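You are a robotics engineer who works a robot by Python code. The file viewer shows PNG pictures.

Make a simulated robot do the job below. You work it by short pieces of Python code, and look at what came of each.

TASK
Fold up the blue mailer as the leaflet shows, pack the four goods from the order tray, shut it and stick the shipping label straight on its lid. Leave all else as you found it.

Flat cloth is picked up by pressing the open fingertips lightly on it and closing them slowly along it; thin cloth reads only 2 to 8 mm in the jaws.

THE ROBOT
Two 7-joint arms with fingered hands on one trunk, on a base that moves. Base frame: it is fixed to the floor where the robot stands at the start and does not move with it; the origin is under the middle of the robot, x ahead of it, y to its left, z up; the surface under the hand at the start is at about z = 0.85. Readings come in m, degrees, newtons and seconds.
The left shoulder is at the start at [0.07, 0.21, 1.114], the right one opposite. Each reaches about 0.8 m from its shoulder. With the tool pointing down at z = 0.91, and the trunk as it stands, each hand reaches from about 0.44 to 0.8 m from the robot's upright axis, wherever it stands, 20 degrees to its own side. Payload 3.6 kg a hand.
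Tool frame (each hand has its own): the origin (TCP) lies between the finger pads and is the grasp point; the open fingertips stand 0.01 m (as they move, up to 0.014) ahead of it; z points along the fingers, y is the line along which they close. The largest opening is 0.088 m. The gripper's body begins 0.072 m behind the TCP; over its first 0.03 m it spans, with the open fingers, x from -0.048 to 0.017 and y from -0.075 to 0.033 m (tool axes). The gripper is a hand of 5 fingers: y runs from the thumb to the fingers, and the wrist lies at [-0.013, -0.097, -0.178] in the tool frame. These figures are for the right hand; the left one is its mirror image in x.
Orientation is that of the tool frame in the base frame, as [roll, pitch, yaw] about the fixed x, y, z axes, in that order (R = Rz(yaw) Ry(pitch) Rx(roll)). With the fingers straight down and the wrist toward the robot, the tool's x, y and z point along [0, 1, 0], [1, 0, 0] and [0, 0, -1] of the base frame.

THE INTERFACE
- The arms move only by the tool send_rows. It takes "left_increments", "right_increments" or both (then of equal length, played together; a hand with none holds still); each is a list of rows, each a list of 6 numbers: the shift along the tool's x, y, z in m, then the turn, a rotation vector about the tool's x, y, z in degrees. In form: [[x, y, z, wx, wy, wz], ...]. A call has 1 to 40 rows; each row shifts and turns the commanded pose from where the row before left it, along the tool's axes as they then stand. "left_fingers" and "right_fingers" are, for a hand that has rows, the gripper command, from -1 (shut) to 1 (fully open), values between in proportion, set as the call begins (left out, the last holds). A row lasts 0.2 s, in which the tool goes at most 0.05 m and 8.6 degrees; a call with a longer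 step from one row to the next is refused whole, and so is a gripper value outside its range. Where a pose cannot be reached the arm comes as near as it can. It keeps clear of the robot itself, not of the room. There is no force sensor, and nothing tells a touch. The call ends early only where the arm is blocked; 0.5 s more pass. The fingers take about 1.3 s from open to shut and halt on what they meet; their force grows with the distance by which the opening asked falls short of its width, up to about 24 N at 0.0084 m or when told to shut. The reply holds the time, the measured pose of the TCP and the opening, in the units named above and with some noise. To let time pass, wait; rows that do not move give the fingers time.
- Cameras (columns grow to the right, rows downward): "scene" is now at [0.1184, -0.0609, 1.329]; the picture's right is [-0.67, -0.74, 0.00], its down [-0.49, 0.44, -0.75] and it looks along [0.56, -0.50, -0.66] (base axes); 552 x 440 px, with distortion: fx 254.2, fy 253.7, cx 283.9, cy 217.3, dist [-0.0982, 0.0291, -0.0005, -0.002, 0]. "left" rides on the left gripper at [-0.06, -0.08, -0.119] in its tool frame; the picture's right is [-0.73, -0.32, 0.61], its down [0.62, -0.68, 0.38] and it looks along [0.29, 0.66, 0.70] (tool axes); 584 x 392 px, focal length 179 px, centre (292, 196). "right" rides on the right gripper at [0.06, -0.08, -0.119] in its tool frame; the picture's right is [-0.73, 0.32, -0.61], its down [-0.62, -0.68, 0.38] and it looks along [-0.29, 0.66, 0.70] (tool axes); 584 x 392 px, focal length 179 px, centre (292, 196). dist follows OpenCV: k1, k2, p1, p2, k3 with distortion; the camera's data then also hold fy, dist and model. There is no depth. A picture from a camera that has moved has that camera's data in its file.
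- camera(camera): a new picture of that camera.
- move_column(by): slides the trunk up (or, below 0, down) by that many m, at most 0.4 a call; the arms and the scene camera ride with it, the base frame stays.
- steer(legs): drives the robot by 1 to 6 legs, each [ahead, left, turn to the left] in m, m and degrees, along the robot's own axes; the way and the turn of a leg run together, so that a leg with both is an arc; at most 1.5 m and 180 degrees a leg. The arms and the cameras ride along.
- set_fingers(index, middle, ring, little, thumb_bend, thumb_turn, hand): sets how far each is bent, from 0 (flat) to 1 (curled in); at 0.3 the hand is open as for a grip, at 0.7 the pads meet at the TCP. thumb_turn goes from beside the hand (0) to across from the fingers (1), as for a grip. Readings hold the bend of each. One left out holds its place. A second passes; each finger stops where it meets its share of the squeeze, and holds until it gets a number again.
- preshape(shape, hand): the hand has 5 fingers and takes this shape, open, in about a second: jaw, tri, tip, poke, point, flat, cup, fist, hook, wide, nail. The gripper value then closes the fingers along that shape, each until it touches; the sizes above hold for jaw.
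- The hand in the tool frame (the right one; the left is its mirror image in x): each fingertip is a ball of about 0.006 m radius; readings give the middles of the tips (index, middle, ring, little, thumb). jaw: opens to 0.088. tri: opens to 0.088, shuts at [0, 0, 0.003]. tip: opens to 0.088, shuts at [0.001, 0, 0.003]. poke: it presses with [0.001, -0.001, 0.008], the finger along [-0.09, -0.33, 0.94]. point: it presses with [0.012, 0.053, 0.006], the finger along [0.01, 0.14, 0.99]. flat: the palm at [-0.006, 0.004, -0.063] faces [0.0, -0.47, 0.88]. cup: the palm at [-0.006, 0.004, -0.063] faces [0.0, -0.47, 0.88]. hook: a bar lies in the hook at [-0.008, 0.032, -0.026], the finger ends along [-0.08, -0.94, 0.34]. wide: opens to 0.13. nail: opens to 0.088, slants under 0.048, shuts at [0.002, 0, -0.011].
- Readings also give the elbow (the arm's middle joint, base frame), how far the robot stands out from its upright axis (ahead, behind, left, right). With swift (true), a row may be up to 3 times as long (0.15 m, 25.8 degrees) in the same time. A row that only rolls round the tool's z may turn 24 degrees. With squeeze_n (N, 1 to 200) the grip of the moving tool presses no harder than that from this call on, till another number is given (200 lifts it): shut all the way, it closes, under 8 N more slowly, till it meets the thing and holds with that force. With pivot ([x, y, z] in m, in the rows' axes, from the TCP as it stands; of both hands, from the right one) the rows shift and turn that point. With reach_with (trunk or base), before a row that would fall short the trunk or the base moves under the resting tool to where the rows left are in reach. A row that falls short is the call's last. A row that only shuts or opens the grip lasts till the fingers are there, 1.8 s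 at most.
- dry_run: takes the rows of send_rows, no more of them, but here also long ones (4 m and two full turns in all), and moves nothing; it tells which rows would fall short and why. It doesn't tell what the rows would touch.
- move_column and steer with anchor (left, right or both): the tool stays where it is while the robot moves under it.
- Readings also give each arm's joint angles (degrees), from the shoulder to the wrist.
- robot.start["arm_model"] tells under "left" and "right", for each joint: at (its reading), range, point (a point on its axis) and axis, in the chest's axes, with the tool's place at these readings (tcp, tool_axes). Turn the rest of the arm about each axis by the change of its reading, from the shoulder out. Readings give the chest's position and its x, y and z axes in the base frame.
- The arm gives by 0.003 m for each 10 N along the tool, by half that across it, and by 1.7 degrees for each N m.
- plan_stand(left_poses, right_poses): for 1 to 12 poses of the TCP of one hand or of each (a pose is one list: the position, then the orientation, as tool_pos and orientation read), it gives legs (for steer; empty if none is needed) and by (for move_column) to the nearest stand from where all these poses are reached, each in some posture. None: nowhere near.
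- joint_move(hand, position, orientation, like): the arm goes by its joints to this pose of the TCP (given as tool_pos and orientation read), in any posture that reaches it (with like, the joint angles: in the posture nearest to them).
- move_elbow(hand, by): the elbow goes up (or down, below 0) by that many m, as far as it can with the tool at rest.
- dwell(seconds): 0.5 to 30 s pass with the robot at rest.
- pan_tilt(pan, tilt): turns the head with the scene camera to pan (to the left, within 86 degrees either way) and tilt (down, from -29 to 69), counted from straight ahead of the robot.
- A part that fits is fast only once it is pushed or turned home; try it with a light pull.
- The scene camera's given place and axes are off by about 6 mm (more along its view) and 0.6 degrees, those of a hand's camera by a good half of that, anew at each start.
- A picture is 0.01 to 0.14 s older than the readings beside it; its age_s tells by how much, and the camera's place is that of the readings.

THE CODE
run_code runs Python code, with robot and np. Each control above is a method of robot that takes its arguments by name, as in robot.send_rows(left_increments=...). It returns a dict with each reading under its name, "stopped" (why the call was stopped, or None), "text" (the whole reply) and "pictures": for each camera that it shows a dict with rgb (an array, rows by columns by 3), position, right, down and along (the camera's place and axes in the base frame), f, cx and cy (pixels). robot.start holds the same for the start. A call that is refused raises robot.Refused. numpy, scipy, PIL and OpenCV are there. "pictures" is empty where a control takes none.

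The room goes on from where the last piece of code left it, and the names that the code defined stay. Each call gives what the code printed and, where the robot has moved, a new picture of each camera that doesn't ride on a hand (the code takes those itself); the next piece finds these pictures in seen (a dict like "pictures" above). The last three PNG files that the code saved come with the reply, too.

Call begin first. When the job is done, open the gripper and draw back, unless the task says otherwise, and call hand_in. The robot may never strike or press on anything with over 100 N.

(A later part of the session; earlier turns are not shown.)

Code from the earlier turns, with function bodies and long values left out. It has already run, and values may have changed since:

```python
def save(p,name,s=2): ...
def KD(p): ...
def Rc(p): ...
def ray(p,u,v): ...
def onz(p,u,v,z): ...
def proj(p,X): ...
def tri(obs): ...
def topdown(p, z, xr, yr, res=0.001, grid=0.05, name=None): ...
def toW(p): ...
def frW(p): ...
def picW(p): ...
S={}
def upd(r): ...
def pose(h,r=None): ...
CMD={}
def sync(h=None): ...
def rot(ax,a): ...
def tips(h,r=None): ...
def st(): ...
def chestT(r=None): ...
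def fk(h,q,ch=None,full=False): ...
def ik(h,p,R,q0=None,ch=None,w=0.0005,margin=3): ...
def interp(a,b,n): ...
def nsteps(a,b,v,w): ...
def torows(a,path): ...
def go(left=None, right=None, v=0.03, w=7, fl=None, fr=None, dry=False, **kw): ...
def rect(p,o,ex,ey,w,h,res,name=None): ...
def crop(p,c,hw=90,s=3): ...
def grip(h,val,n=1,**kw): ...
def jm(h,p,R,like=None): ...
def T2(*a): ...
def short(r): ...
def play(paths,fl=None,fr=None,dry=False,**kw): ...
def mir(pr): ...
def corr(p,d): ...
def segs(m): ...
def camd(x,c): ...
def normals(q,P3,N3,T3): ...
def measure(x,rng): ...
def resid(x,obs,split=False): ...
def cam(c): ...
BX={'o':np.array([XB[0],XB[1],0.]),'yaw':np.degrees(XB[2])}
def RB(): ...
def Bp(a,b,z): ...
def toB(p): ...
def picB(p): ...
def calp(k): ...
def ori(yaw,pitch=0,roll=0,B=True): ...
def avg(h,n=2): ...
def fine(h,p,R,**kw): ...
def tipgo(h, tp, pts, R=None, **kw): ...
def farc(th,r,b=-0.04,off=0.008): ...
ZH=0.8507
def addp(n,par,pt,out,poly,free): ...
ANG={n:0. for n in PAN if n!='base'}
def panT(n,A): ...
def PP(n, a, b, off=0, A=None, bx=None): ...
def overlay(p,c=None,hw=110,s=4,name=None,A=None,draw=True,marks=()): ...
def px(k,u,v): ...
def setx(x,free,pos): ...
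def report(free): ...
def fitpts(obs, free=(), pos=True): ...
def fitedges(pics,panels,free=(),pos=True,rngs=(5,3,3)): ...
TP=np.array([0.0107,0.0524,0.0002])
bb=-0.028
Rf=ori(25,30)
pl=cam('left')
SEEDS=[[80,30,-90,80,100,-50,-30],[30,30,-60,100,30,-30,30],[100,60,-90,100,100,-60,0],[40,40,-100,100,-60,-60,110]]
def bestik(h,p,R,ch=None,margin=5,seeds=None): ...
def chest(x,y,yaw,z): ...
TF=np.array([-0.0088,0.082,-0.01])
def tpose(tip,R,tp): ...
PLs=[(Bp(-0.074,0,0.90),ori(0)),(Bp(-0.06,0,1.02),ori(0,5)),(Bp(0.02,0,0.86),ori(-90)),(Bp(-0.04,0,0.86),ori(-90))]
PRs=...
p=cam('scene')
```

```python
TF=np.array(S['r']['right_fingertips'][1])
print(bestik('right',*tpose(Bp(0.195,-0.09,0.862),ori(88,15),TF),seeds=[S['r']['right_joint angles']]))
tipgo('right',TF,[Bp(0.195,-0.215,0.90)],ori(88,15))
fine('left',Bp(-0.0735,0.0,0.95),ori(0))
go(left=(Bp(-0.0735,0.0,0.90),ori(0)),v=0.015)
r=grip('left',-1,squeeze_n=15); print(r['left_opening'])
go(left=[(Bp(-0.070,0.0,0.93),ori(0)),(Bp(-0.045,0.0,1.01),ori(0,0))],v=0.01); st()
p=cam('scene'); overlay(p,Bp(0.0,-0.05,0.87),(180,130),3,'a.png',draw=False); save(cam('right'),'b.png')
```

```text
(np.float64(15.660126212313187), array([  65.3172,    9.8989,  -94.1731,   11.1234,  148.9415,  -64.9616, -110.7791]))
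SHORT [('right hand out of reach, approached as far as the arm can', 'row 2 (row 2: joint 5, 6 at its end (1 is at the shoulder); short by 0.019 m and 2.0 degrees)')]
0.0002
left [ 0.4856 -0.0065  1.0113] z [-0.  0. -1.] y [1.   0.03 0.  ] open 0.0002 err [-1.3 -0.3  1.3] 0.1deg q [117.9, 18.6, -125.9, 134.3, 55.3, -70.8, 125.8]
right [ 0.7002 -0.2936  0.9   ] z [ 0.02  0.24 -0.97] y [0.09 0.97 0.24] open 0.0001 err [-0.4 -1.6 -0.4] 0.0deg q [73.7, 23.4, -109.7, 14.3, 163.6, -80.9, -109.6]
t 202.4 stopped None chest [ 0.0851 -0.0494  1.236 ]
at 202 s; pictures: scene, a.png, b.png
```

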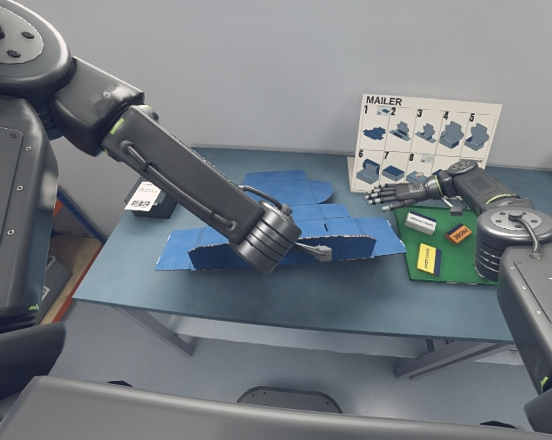

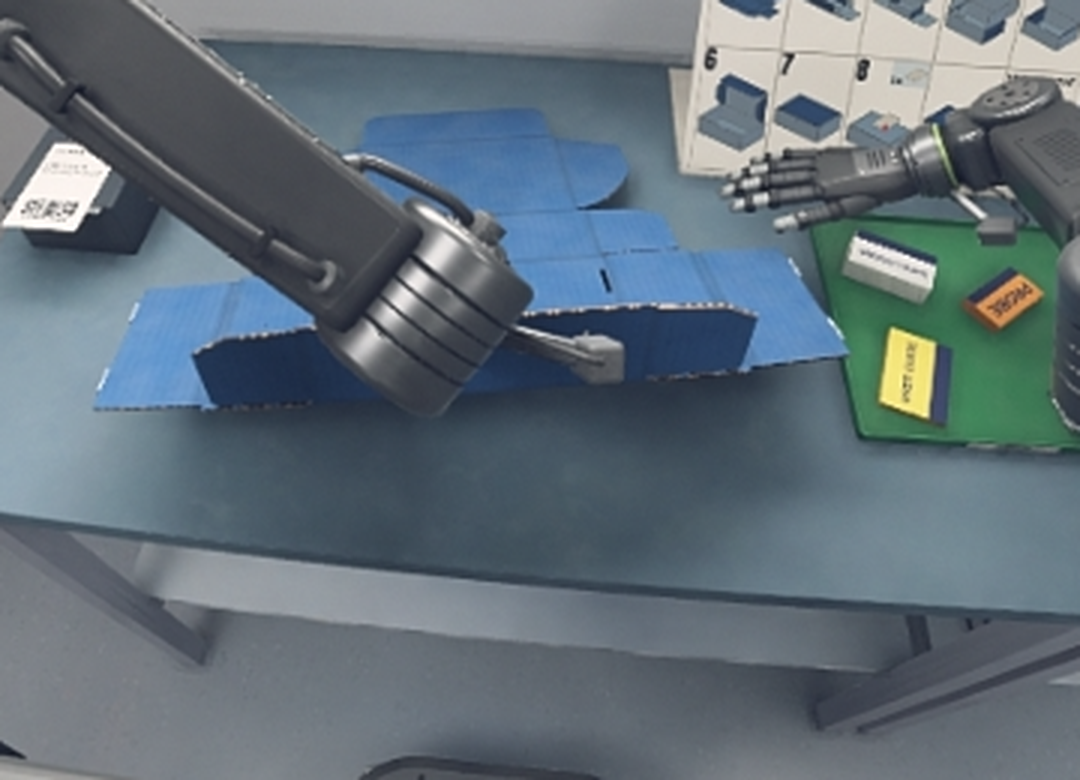

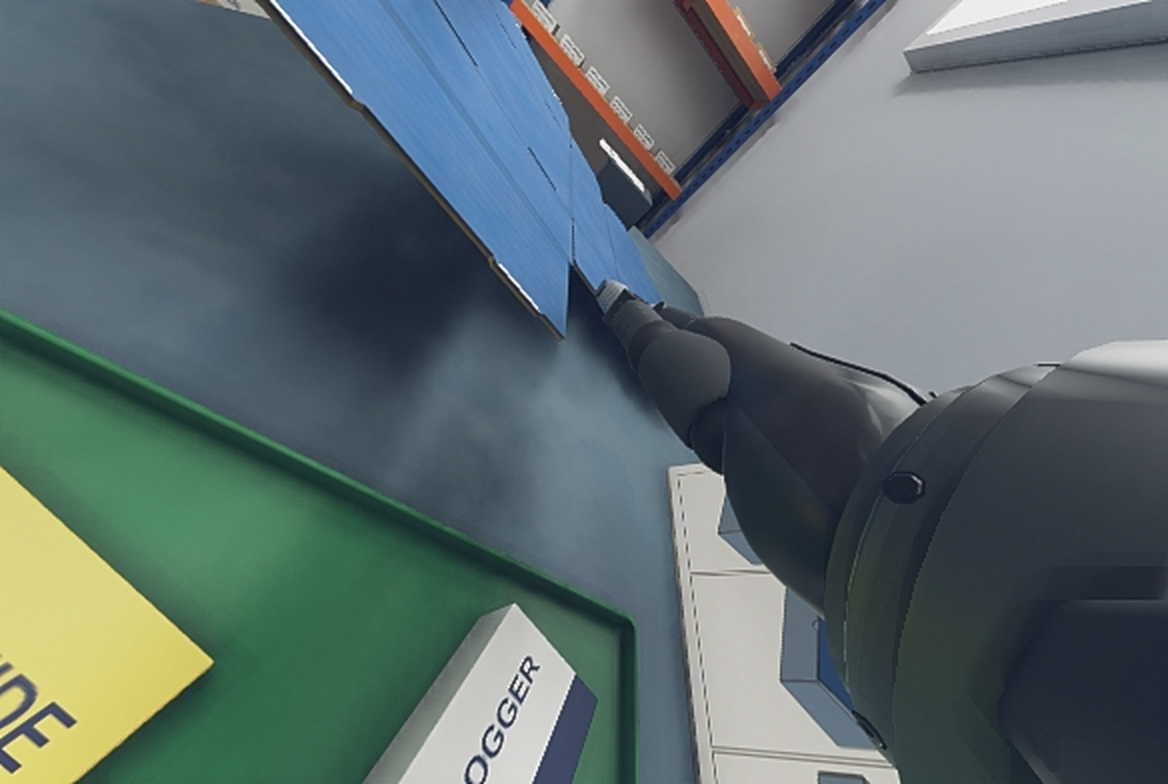

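```python
go(left=(Bp(-0.045,0.0,1.01),ori(-9,0)),right=(CMD['right'][0]+[-0.02,-0.02,0.02],None),v=0.01,w=2)
PLs=[(Bp(-0.074,0,0.90),ori(-9)),(Bp(-0.045,0,1.02),ori(-9,0)),(Bp(0.02,0,0.86),ori(-90)),(Bp(-0.04,0,0.86),ori(-90))]
PRs=[tpose(Bp(0.195,-0.09,0.86),ori(88,15),TF),tpose(Bp(0.195,-0.22,0.86),ori(88,15),TF),tpose(Bp(0.09,-0.10,0.95),ori(95,13),TF),tpose(Bp(0.04,-0.10,0.91),ori(95,5),TF)]
for c in [(0.085,-0.05,15,1.236),(0.085,-0.08,20,1.236),(0.11,-0.06,20,1.236)]:
    ch=chest(*c); print(c)
    for h,PL in(('left',PLs),('right',PRs)):
        for p_ in PL: b=bestik(h,*p_,ch); print('  ',h,round(b[0],1),np.round(b[1]))
```

```text
(0.085, -0.05, 15, 1.236)
   left 0.0 [  81.   13. -115.  121.   30.  -76.  101.]
   left 0.0 [  97.   15. -104.  123.   51.  -76.   94.]
   left 0.0 [ 67.  13. -93.  74. 101. -50. -54.]
   left 0.0 [ 68.  20. -98.  91.  92. -45. -41.]
   right 0.0 [  56.   32.  -65.   26.  128.  -71. -105.]
   right 11.8 [  60.   39.  -95.   14.  159.  -76. -121.]
   right 0.0 [ 64.  64. -85.  83. 135. -56. -88.]
   right 0.0 [ 64.  69. -91.  97. 123. -47. -77.]
(0.085, -0.08, 20, 1.236)
   left 0.0 [  74.   17. -108.  120.   28.  -75.   89.]
   left 0.0 [  94.   17. -101.  122.   50.  -74.   86.]
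   left 0.0 [ 67.  10. -92.  69. 103. -54. -61.]
   left 0.0 [ 68.  18. -97.  88.  97. -48. -49.]
   right 0.0 [ 50.  42. -63.  41. 129. -64. -99.]
   right 4.2 [  62.   44. -115.   19.    0.   76.   58.]
   right 0.0 [ 62.  69. -85.  88. 136. -51. -86.]
   right 0.0 [ 63.  73. -92. 101. 121. -42. -74.]
(0.11, -0.06, 20, 1.236)
   left 0.0 [  81.   10. -116.  123.   29.  -76.  101.]
   left 0.0 [  97.   13. -103.  125.   51.  -76.   94.]
   left 0.0 [ 67.  11. -95.  76. 100. -51. -54.]
   left 0.0 [ 67.  18. -98.  93.  91. -46. -41.]
   right 0.0 [ 46.  50. -66.  53. 133. -59. -98.]
   right 0.1 [  62.   49. -115.   26.   -0.   76.   56.]
   right 0.0 [ 60.  75. -85.  94. 136. -49. -87.]
   right 0.0 [ 62.  79. -93. 106. 122. -41. -75.]
at 204 s; pictures: scene
```

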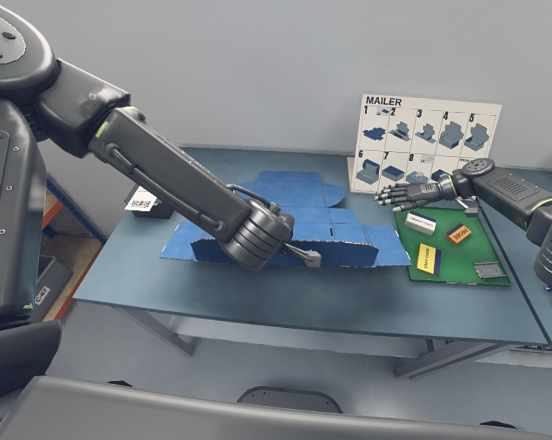

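```python
upd(robot.steer(legs=[[0.025,-0.055,20]],anchor='both')); print(S['r']['stopped'],short(S['r'])); sync()
upd(robot.pan_tilt(pan=-15,tilt=52))
go(left=(Bp(-0.065,0.0,1.01),ori(-9,0)),v=0.01); st()
p=cam('scene'); overlay(p,Bp(0.05,-0.05,0.87),(180,130),3,'a.png',draw=False); pr=cam('right'); overlay(pr,None,s=2,name='b.png',draw=False);
```

```text
None []
left [ 0.4655 -0.0053  1.0103] z [ 0.  0. -1.] y [ 0.99 -0.13  0.  ] open 0.0002 err [-1.5  1.5  0.3] 0.4deg q [114.2, 13.6, -119.9, 134.8, 48.4, -62.7, 109.2]
right [ 0.6813 -0.3085  0.923 ] z [ 0.02  0.24 -0.97] y [0.08 0.97 0.24] open 0.0001 err [-0.3 -0.1  0. ] 0.0deg q [74.6, 80.2, -102.2, 83.2, 150.9, -51.7, -97.1]
t 210.6 stopped None chest [ 0.1179 -0.0996  1.235 ]
at 211 s; pictures: scene, a.png, b.png
```

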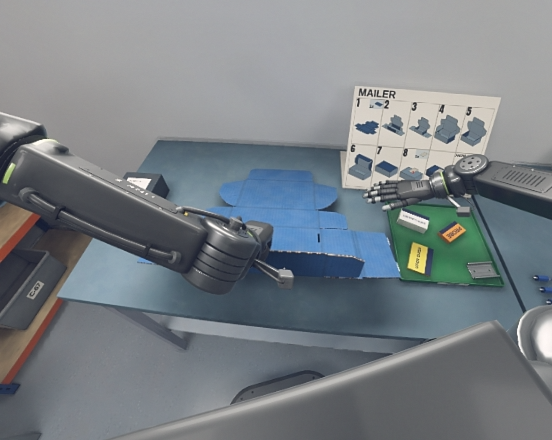

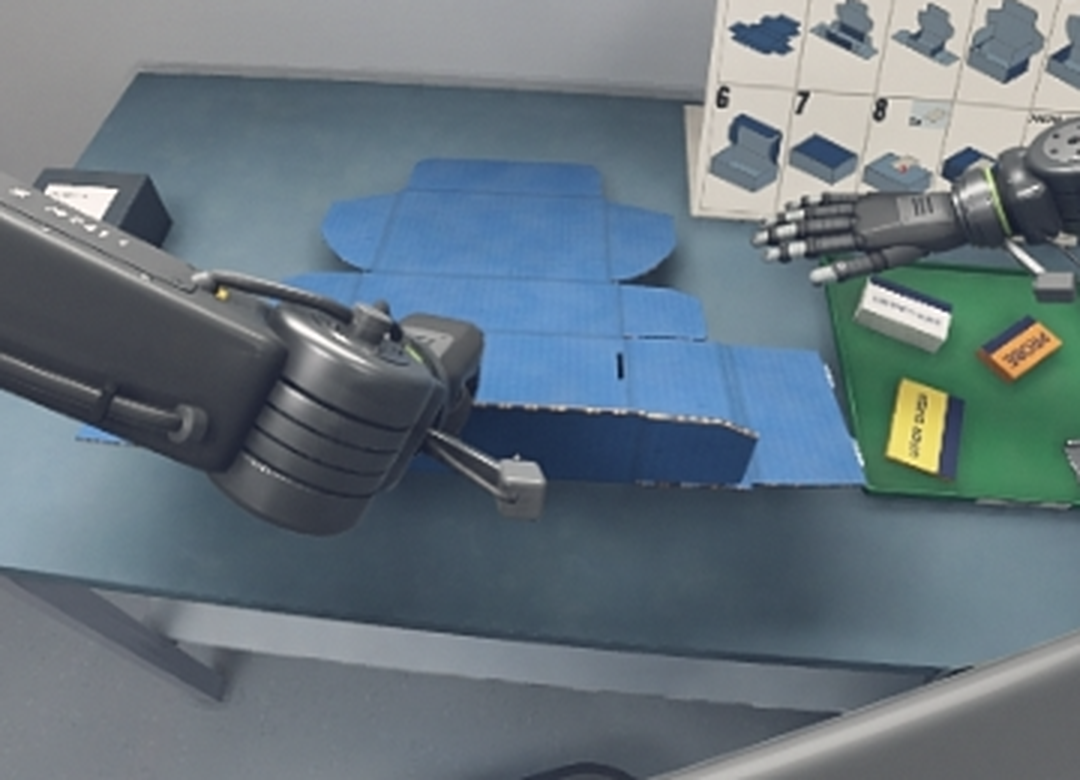

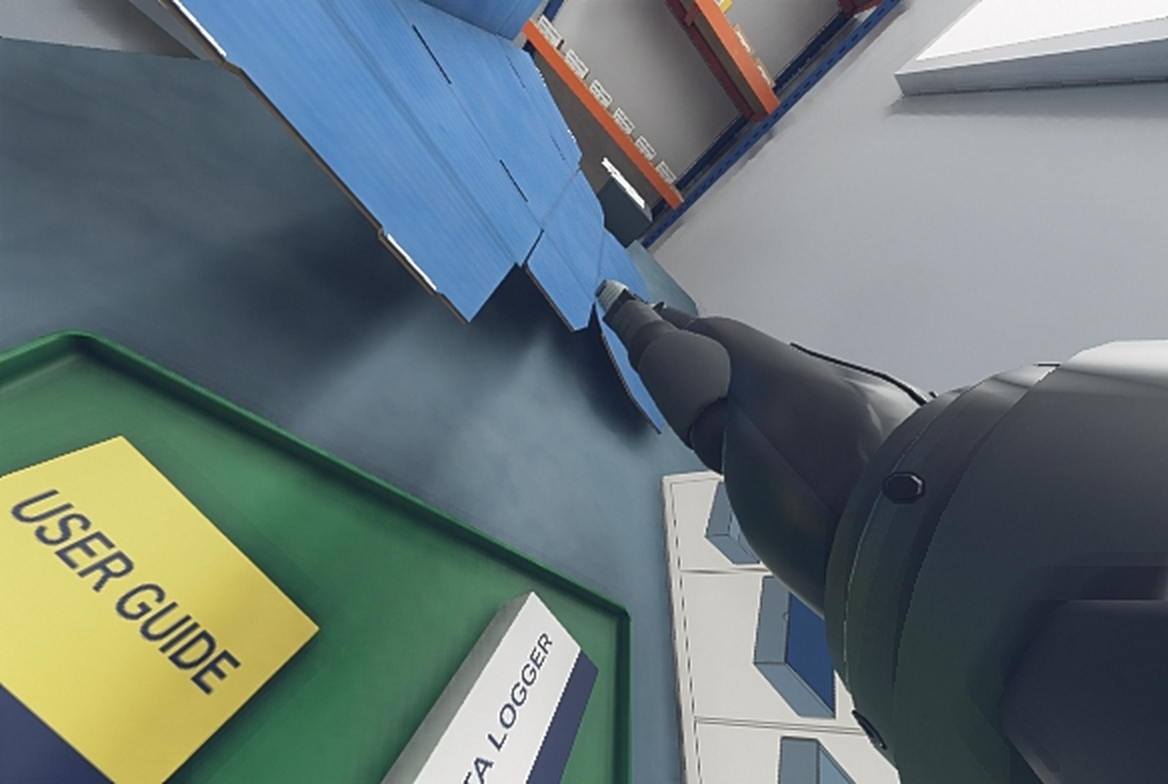

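```python
def TT(name,*a):
    X,e=tri([px(*o) for o in a]); print(name,X,'B',toB(X),[list(map(float,x)) for x in e]); return X
TT('inner back corner',('a',819,351),('b',469,321))
TT('ear near corner',('a',706,338),('b',526,264))
TT('ear far corner',('a',699,298),('b',574,329))
TT('dust far corner',('a',673,215),('b',660,431))
TT('V',('a',616,283),('b',597,303))
print(toB(onz(*px('a',592,165),0.852)),toB(onz(*px('a',425,158),0.852)))
print(toB(tips('right')))
```

```text
inner back corner [ 0.6104 -0.2804  0.9229] B [ 0.071  -0.2775  0.9229] [[-0.1, -0.2], [-0.7, -0.1]]
ear near corner [ 0.6167 -0.1876  0.9194] B [ 0.0798 -0.1849  0.9194] [[0.0, -0.0], [-0.0, -0.0]]
ear far corner [ 0.6697 -0.1864  0.906 ] B [ 0.1329 -0.1851  0.906 ] [[0.0, 0.0], [0.1, -0.0]]
dust far corner [ 0.7999 -0.1706  0.8765] B [ 0.2635 -0.1728  0.8765] [[-0.0, 0.2], [0.3, 0.0]]
V [ 0.6851 -0.1122  0.9024] B [ 0.1502 -0.1114  0.9024] [[0.0, -0.6], [-0.9, -0.1]]
[ 0.3616 -0.09    0.852 ] [0.3606 0.1013 0.852 ]
[[ 0.1388 -0.2333  0.9629]
 [ 0.1584 -0.2268  0.9596]
 [ 0.1758 -0.2357  0.9622]
 [ 0.1917 -0.2588  0.9686]
 [ 0.1119 -0.267   0.9736]]
at 211 s; pictures: none, as the robot has not moved
```

```python
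Rb=ori(88,15)
tipgo('right',TF,[Bp(0.19,-0.205,0.89)],Rb,v=0.02); CMD['right']=avg('right')
tipgo('right',TF,[Bp(0.19,-0.20,0.864),Bp(0.19,-0.13,0.864),Bp(0.19,-0.095,0.868)],Rb,v=0.01); st(); print(toB(tips('right')))
p=cam('scene'); overlay(p,Bp(0.05,-0.05,0.87),(180,130),3,'a.png',draw=False)
go(left=[(Bp(-0.085,0.0,0.93),None),(Bp(-0.088,0.0,0.903),None)],v=0.01); st()
p=cam('scene'); overlay(p,Bp(0.05,-0.05,0.87),(180,130),3,'b.png',draw=False); pr=cam('right'); overlay(pr,None,s=2,name='c.png',draw=False);
```

```text
left [ 0.467  -0.0035  1.0111] z [ 0. -0. -1.] y [ 0.99 -0.13  0.  ] open 0.0002 err [0.1 3.2 1.1] 0.4deg q [113.7, 13.7, -120.1, 134.7, 47.8, -62.4, 109.2]
right [ 0.713  -0.1737  0.8291] z [ 0.    0.26 -0.97] y [0.   0.97 0.26] open 0.0001 err [-2.   2.4 -0.7] 0.4deg q [50.1, 53.4, -75.2, 64.9, 136.8, -49.4, -93.8]
t 216.4 stopped None chest [ 0.1194 -0.0977  1.2369]
[[ 0.1685 -0.1004  0.8702]
 [ 0.1876 -0.0924  0.867 ]
 [ 0.2055 -0.0999  0.8695]
 [ 0.2248 -0.1214  0.8742]
 [ 0.1443 -0.1362  0.8804]]
left [ 0.4424 -0.0061  0.9054] z [ 0. -0. -1.] y [ 0.99 -0.13  0.  ] open 0.0002 err [-1.5  1.3  2.4] 0.3deg q [92.0, 12.5, -126.7, 131.2, 26.2, -71.7, 112.4]
right [ 0.7132 -0.1735  0.829 ] z [ 0.01  0.26 -0.97] y [0.   0.97 0.26] open 0.0001 err [-1.7  2.6 -0.8] 0.4deg q [51.3, 53.5, -77.3, 64.9, 138.4, -48.9, -94.5]
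t 219.3 stopped None chest [ 0.1193 -0.098   1.2364]
at 219 s; pictures: scene, a.png, b.png, c.png
```

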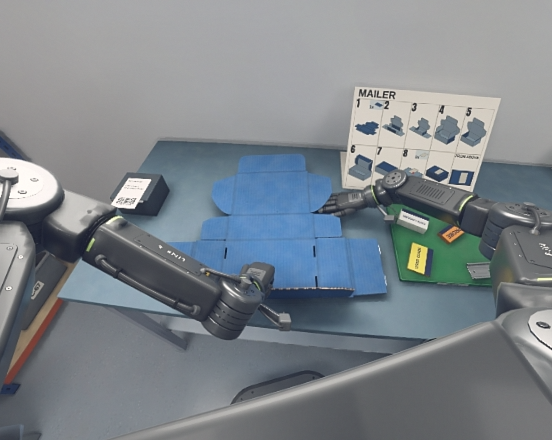

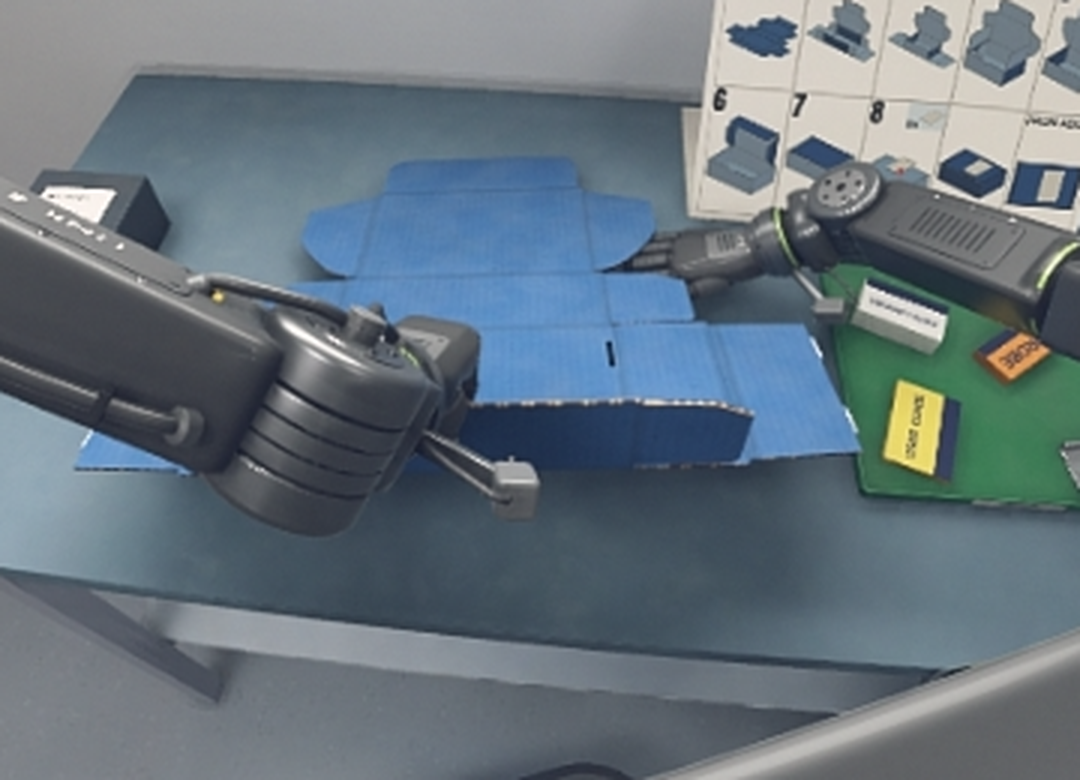

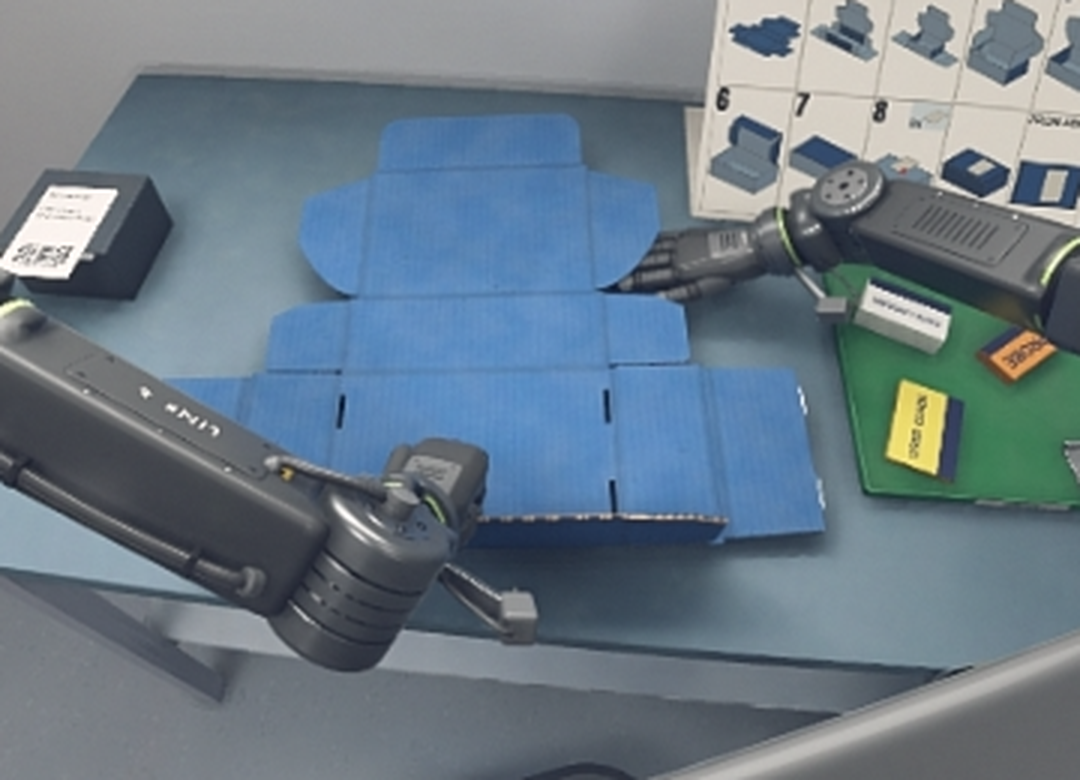

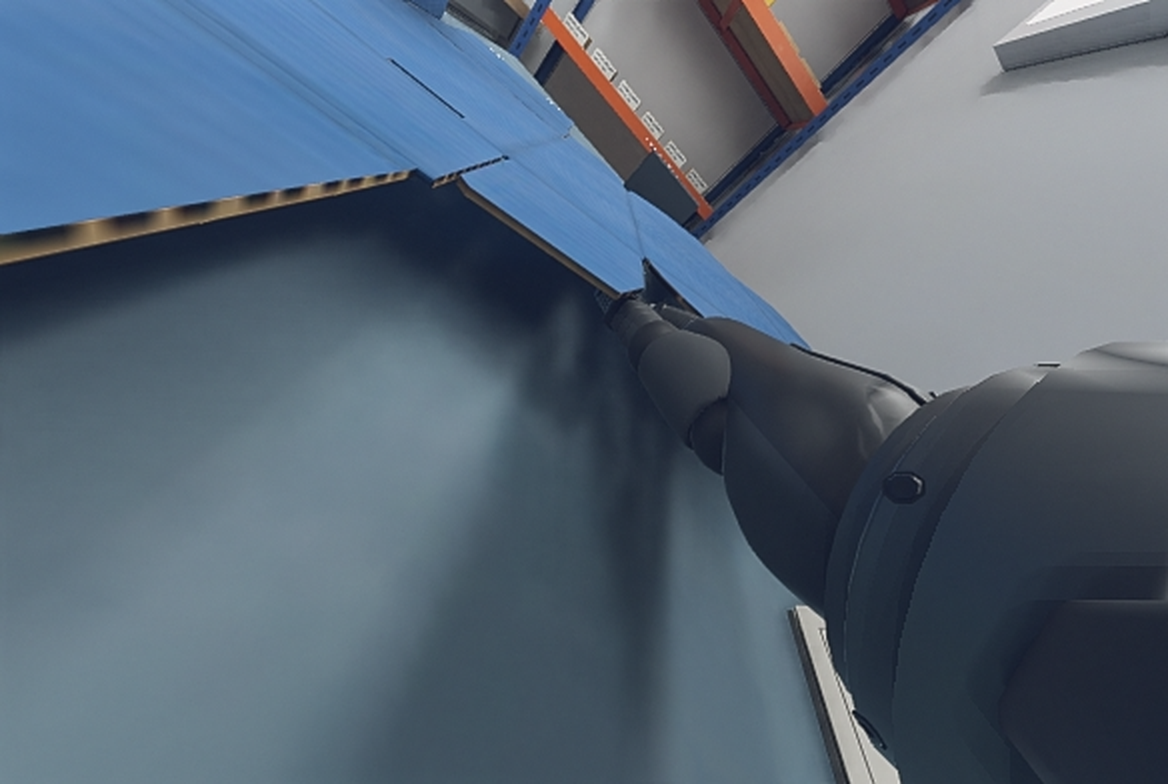

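```python
grip('left',0.2,squeeze_n=200)
go(left=(Bp(-0.088,0.0,0.96),None),v=0.02)
go(left=(Bp(-0.012,-0.02,0.96),ori(-10)),fl=0.9); st()
p=cam('scene'); overlay(p,Bp(0.05,-0.05,0.87),(180,130),3,'a.png'); pl=cam('left'); overlay(pl,None,s=2,name='b.png');
```

```text
left [ 0.5175 -0.0228  0.9622] z [-0.01 -0.   -1.  ] y [ 0.99 -0.15 -0.01] open 0.0801 err [-2.9  2.5  2.2] 0.3deg q [98.2, 12.3, -115.6, 120.8, 43.7, -64.1, 96.8]
right [ 0.7132 -0.1733  0.8291] z [ 0.01  0.26 -0.97] y [0.   0.97 0.26] open 0.0001 err [-1.8  2.8 -0.7] 0.4deg q [51.6, 54.0, -77.4, 65.7, 138.1, -48.7, -93.9]
t 223.6 stopped None chest [ 0.1191 -0.0986  1.2334]
at 224 s; pictures: scene, a.png, b.png
```

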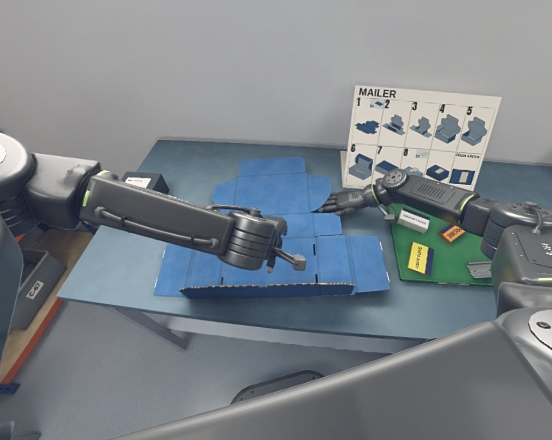

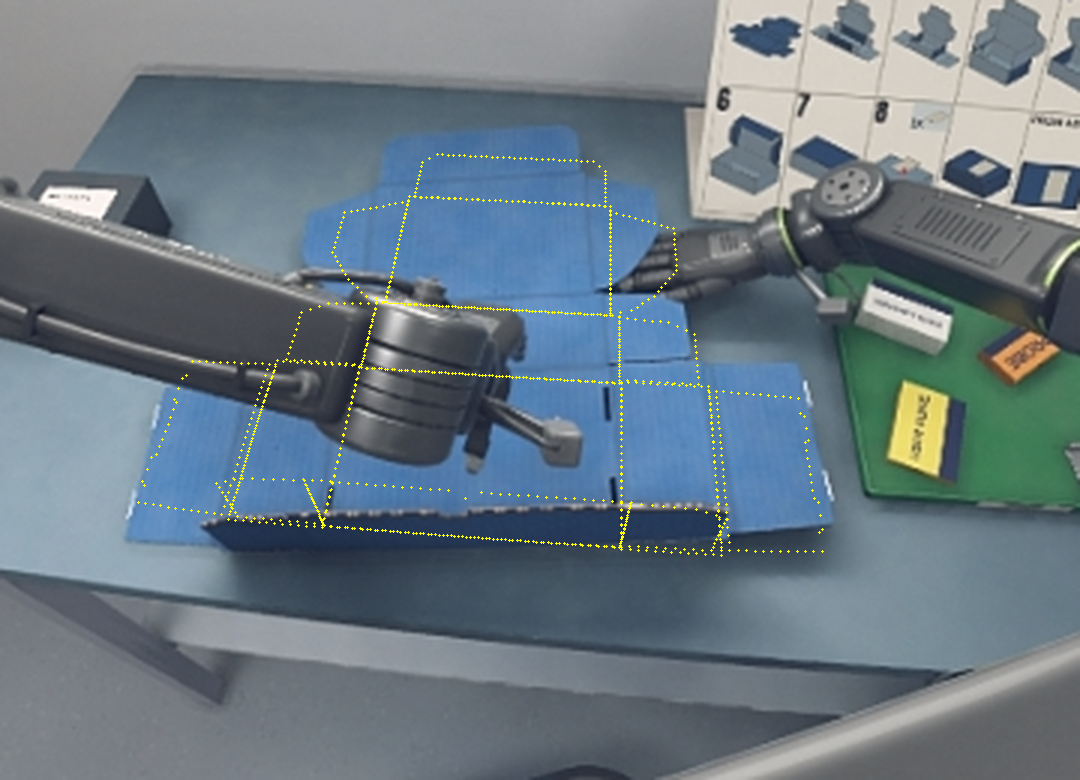

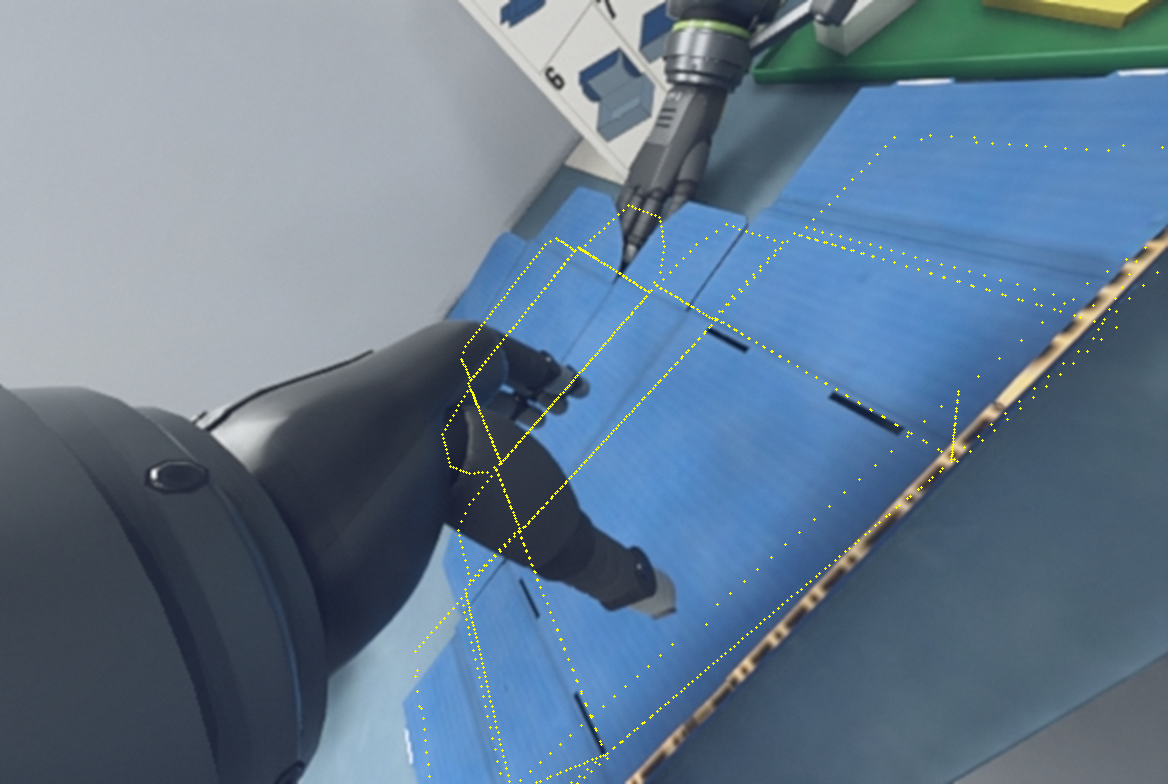

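```python
BX['o']=np.array([0.516,-0.003,0]); BX['yaw']=7.
fine('left',Bp(0.003,-0.025,0.92),ori(-10))
go(left=(Bp(0.003,-0.025,0.858),None),v=0.008); st()
p=cam('scene'); pl=cam('left'); fitedges([p,pl],['Il','Ir'],rngs=(7,5,3,3))
ANG['B']=12
overlay(p,Bp(0.05,-0.05,0.87),(180,130),3,'a.png');  overlay(pl,None,s=2,name='b.png'); print(toB(tips('right')),toB(tips('left')))
```

```text
left [ 0.5244 -0.0276  0.8609] z [ 0.02  0.   -1.  ] y [ 1.   -0.05  0.02] open 0.0803 err [ 2.4 -0.2  2.9] 0.9deg q [80.9, 8.5, -119.8, 109.1, 27.6, -66.8, 101.9]
right [ 0.7125 -0.1747  0.8285] z [ 0.01  0.26 -0.97] y [0.   0.97 0.26] open 0.0001 err [-2.5  1.4 -1.3] 0.4deg q [51.4, 53.6, -77.3, 65.1, 138.2, -48.8, -94.3]
t 229.2 stopped None chest [ 0.1181 -0.0999  1.235 ]
box [0.5218 0.0021] 6.36 {}
[29, 5] 0.29
[[ 0.1687 -0.1229  0.8691]
 [ 0.1888 -0.1161  0.8679]
 [ 0.205  -0.1259  0.869 ]
 [ 0.2217 -0.1494  0.8733]
 [ 0.1395 -0.1577  0.8784]] [[ 0.0451 -0.0425  0.858 ]
 [ 0.0501 -0.0293  0.8592]
 [ 0.0514 -0.0149  0.8607]
 [ 0.0521 -0.0012  0.8769]
 [-0.0482 -0.0223  0.8578]]
at 230 s; pictures: scene, a.png, b.png
```

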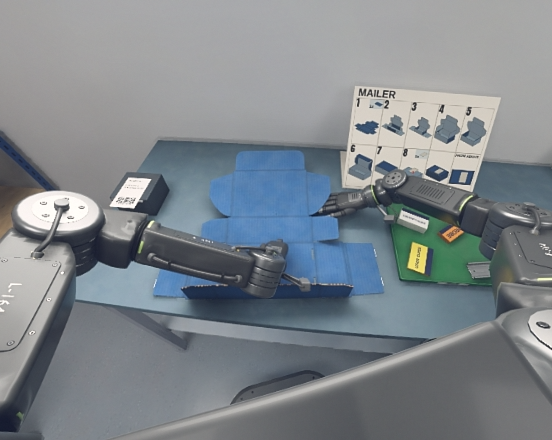

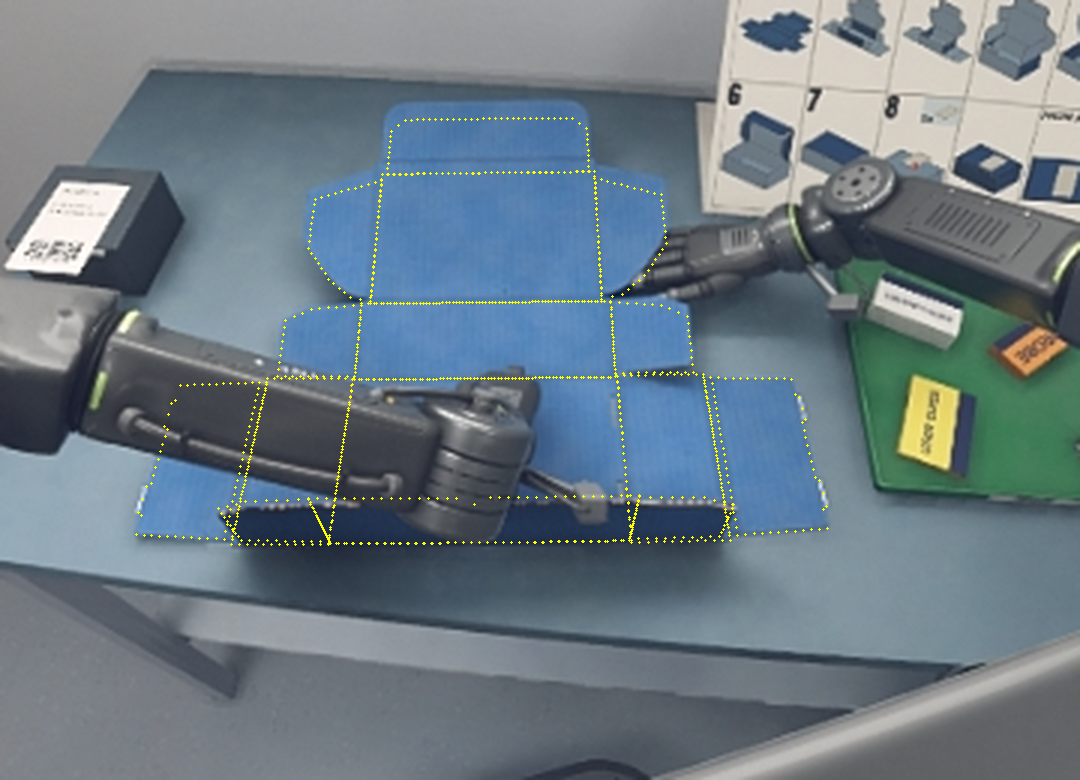

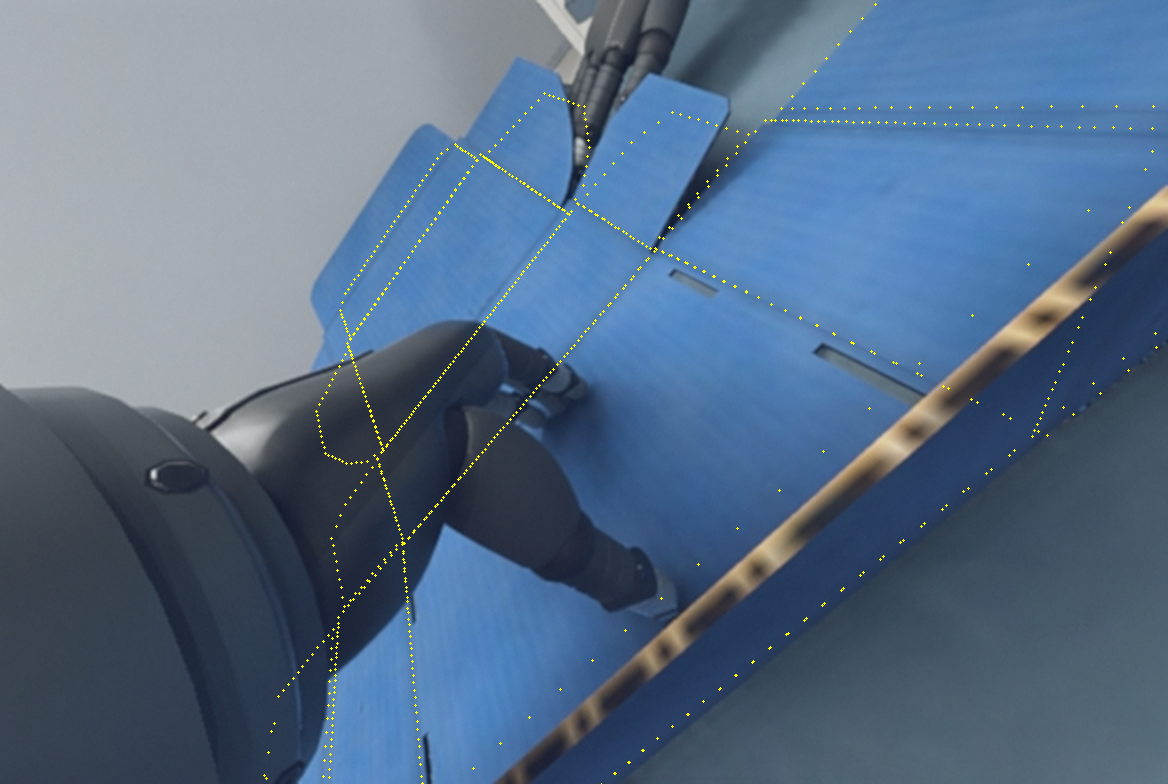

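```python
ANG['F']=86
TI=np.array([0.0103,0.0788,-0.0177])
def barc(th,r=0.098,b=-0.09,off=0.007):
    t=np.radians(th); return Bp(0.0765+r*np.cos(t)+off*np.sin(t),b,ZH+r*np.sin(t)-off*np.cos(t))
def chk(h,poses):
    q=S['r'][h+'_joint angles']
    for p_,R_ in poses:
        q,e1,e2=ik(h,np.array(p_),R_,q,margin=2); print('  ik',np.round(q),round(e1*1000,1),round(e2,1))
seq=[(barc(22,b=-0.105),ori(86,17)),(barc(32),ori(90,20)),(barc(45),ori(94,24)),(barc(60),ori(97,24)),(barc(75),ori(100,24)),(barc(90),ori(100,24))]
chk('right',[tpose(a,R_,TI) for a,R_ in seq])
tipgo('right',TI,seq[:2],v=0.008,w=3)
upd(robot.set_fingers(hand='right',thumb_turn=0.8,thumb_bend=0.9)); print(S['r']['right_fingertips'])
tipgo('right',TI,seq[2:4],v=0.008,w=3); st()
p=cam('scene'); overlay(p,Bp(0.05,-0.05,0.90),(180,130),3,'a.png',A={'B':60});
```

```text
ik [ 53.  50. -77.  62. 139. -52. -95.] 0.0 0.0
  ik [ 54.  48. -76.  60. 140. -56. -97.] 0.0 0.0
  ik [  53.   48.  -74.   59.  143.  -62. -101.] 0.0 0.0
  ik [ 54.  51. -74.  66. 142. -62. -99.] 0.0 0.0
  ik [ 54.  54. -75.  72. 142. -62. -98.] 0.0 0.0
  ik [ 53.  59. -75.  81. 141. -58. -97.] 0.0 0.0
[[0.0107, 0.0814, -0.0201], [-0.0093, 0.0872, -0.0135], [-0.027, 0.0823, -0.0199], [-0.0463, 0.0627, -0.0294], [0.056, 0.022, -0.0446]]
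left [ 0.5217 -0.025   0.862 ] z [ 0.02  0.01 -1.  ] y [ 1.   -0.04  0.02] open 0.0764 err [-0.3  2.5  4. ] 1.4deg q [80.5, 8.3, -119.9, 108.7, 27.3, -67.4, 102.4]
right [ 0.6843 -0.1326  0.8847] z [-0.09  0.39 -0.91] y [-0.21  0.89  0.41] open 0.0676 err [-3.3  0.9  0.9] 0.2deg q [52.9, 51.9, -73.2, 67.5, 141.2, -61.2, -98.8]
t 235.3 stopped None chest [ 0.1171 -0.0981  1.2385]
at 237 s; pictures: scene, a.png
```

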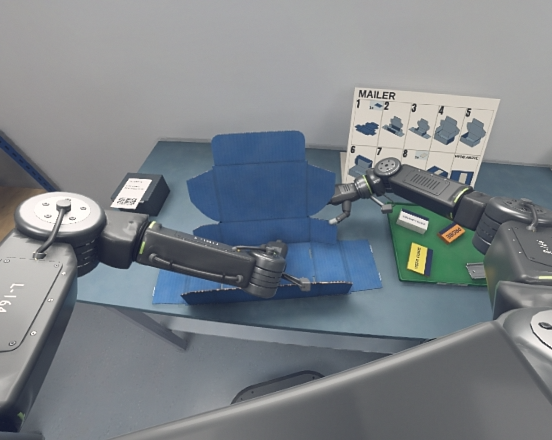

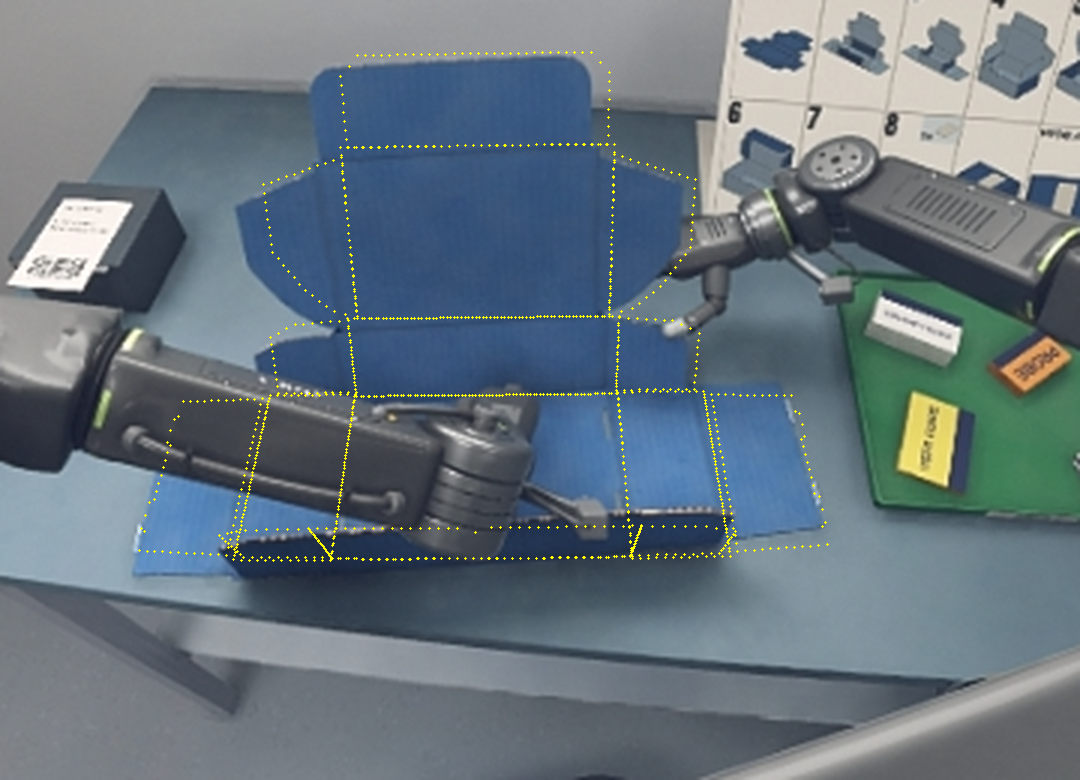

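```python
print(S['r']['right_bend'],S['r']['right_fingertips'][4])
ANG['B']=60
fitpts([('a',136,574,'Il',-.0712,.2797),('a',825,526,'Ir',-.0712,-.2797),('a',778,383,'Ir',.0712,-.2797),('a',237,209,'Dl',.273,.177),('a',605,316,'L',.153,-.11),('a',338,322,'L',.153,.11)],['B','L'])
TI=np.array([0.0107,0.0814,-0.0201])
seq=[(barc(62),ori(97,24)),(barc(75),ori(98,24)),(barc(92),ori(98,24))]
go(left=(CMD['left'][0]+[0,0,-0.001],None))
tipgo('right',TI,seq,v=0.008,w=3); st(); print(S['r']['right_bend'],S['r']['right_fingertips'][4])
p=cam('scene'); overlay(p,Bp(0.05,-0.05,0.93),(180,140),3,'a.png',A={'B':92});
```

```text
[0.0, 0.0, 0.0, 0.0, 0.81, 0.1] [0.0591, 0.0198, -0.0439]
box [0.5198 0.0038] 9.79 {'B': 62.9, 'L': 9.4}
[-0.1 -0.6 -0.1  0.3  0.8 -0.3 -0.8 -0.4 -2.  -0.8  2.4  2.1]
left [ 0.5218 -0.0254  0.8615] z [ 0.02  0.01 -1.  ] y [ 1.   -0.05  0.02] open 0.0747 err [-0.2  2.1  4.5] 1.1deg q [80.7, 8.3, -119.7, 108.6, 27.8, -67.2, 102.0]
right [ 0.6413 -0.129   0.8984] z [-0.12  0.39 -0.91] y [-0.28  0.87  0.41] open 0.068 err [-3.1  2.1  1. ] 0.2deg q [52.7, 57.4, -75.1, 80.1, 140.5, -58.4, -96.7]
t 241.9 stopped None chest [ 0.117  -0.0971  1.2371]
[0.0, 0.0, 0.0, 0.0, 0.81, 0.1] [0.0591, 0.0198, -0.0439]
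at 243 s; pictures: scene, a.png
```

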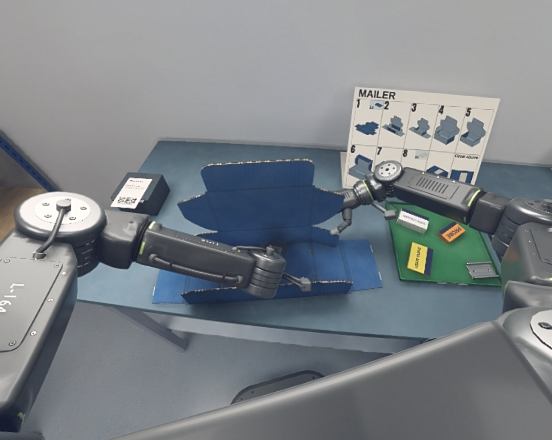

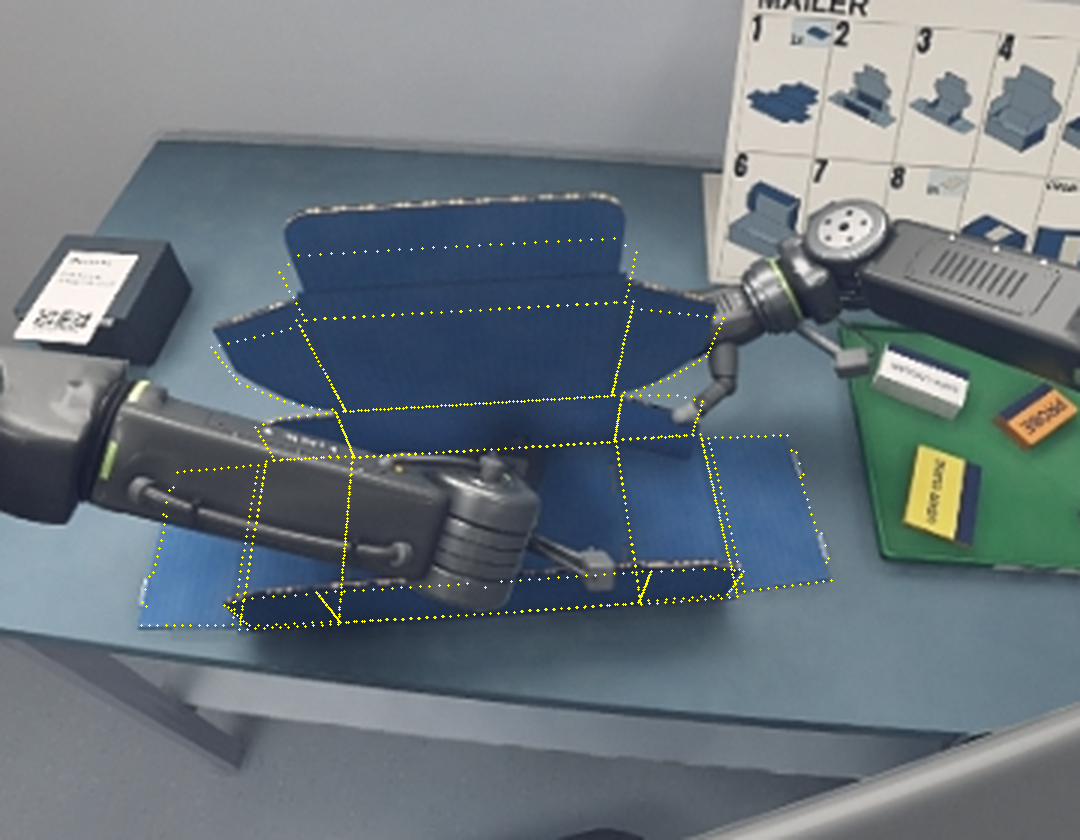

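```python
tipgo('right',TI,[(barc(75,off=0.01),ori(96,24)),(barc(58,off=0.01),ori(94,24)),(barc(50,b=-0.13,off=0.01),ori(92,24)),(barc(52,r=0.105,b=-0.21,off=0.01),ori(90,20))],v=0.012,w=3)
upd(robot.set_fingers(hand='right',thumb_turn=0.9,thumb_bend=0.3));upd(robot.set_fingers(hand='right',thumb_bend=0.9)); print(S['r']['right_bend'],S['r']['right_fingertips'])
go(left=(CMD['left'][0]+[0,0,0.02],None),v=0.008); go(left=(CMD['left'][0]+[0,0,0.08],None))
go(left=(Bp(-0.045,-0.03,0.96),ori(-90))); st()
ANG['B']=52; ANG['L']=0
p=cam('scene'); fitedges([p],['Il','Ir']); overlay(p,Bp(0.05,-0.05,0.93),(180,140),3,'a.png'); pr=cam('right'); overlay(pr,None,s=2,name='b.png');
```

```text
[0.0, 0.0, 0.0, 0.0, 0.87, 0.71] [[0.0105, 0.0824, -0.022], [-0.0089, 0.0891, -0.0152], [-0.027, 0.0823, -0.0199], [-0.0463, 0.0627, -0.0294], [0.0129, 0.0111, -0.0049]]
left [ 0.4816 -0.0334  0.957 ] z [ 0.  0. -1.] y [ 0.17 -0.98 -0.  ] open 0.0818 err [ 1.  0. -3.] 0.4deg q [122.3, -2.3, -145.9, 111.8, 49.3, 12.1, 51.2]
right [ 0.7251 -0.2454  0.8788] z [-0.06  0.34 -0.94] y [-0.16  0.92  0.35] open 0.0493 err [ 0.4 -0.8 -1.8] 0.4deg q [54.9, 55.1, -73.8, 51.0, 143.5, -74.2, -107.0]
t 260.2 stopped None chest [ 0.12   -0.0982  1.2362]
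box [0.5189 0.0057] 10.03 {}
[38] 0.2
at 260 s; pictures: scene, a.png, b.png
```

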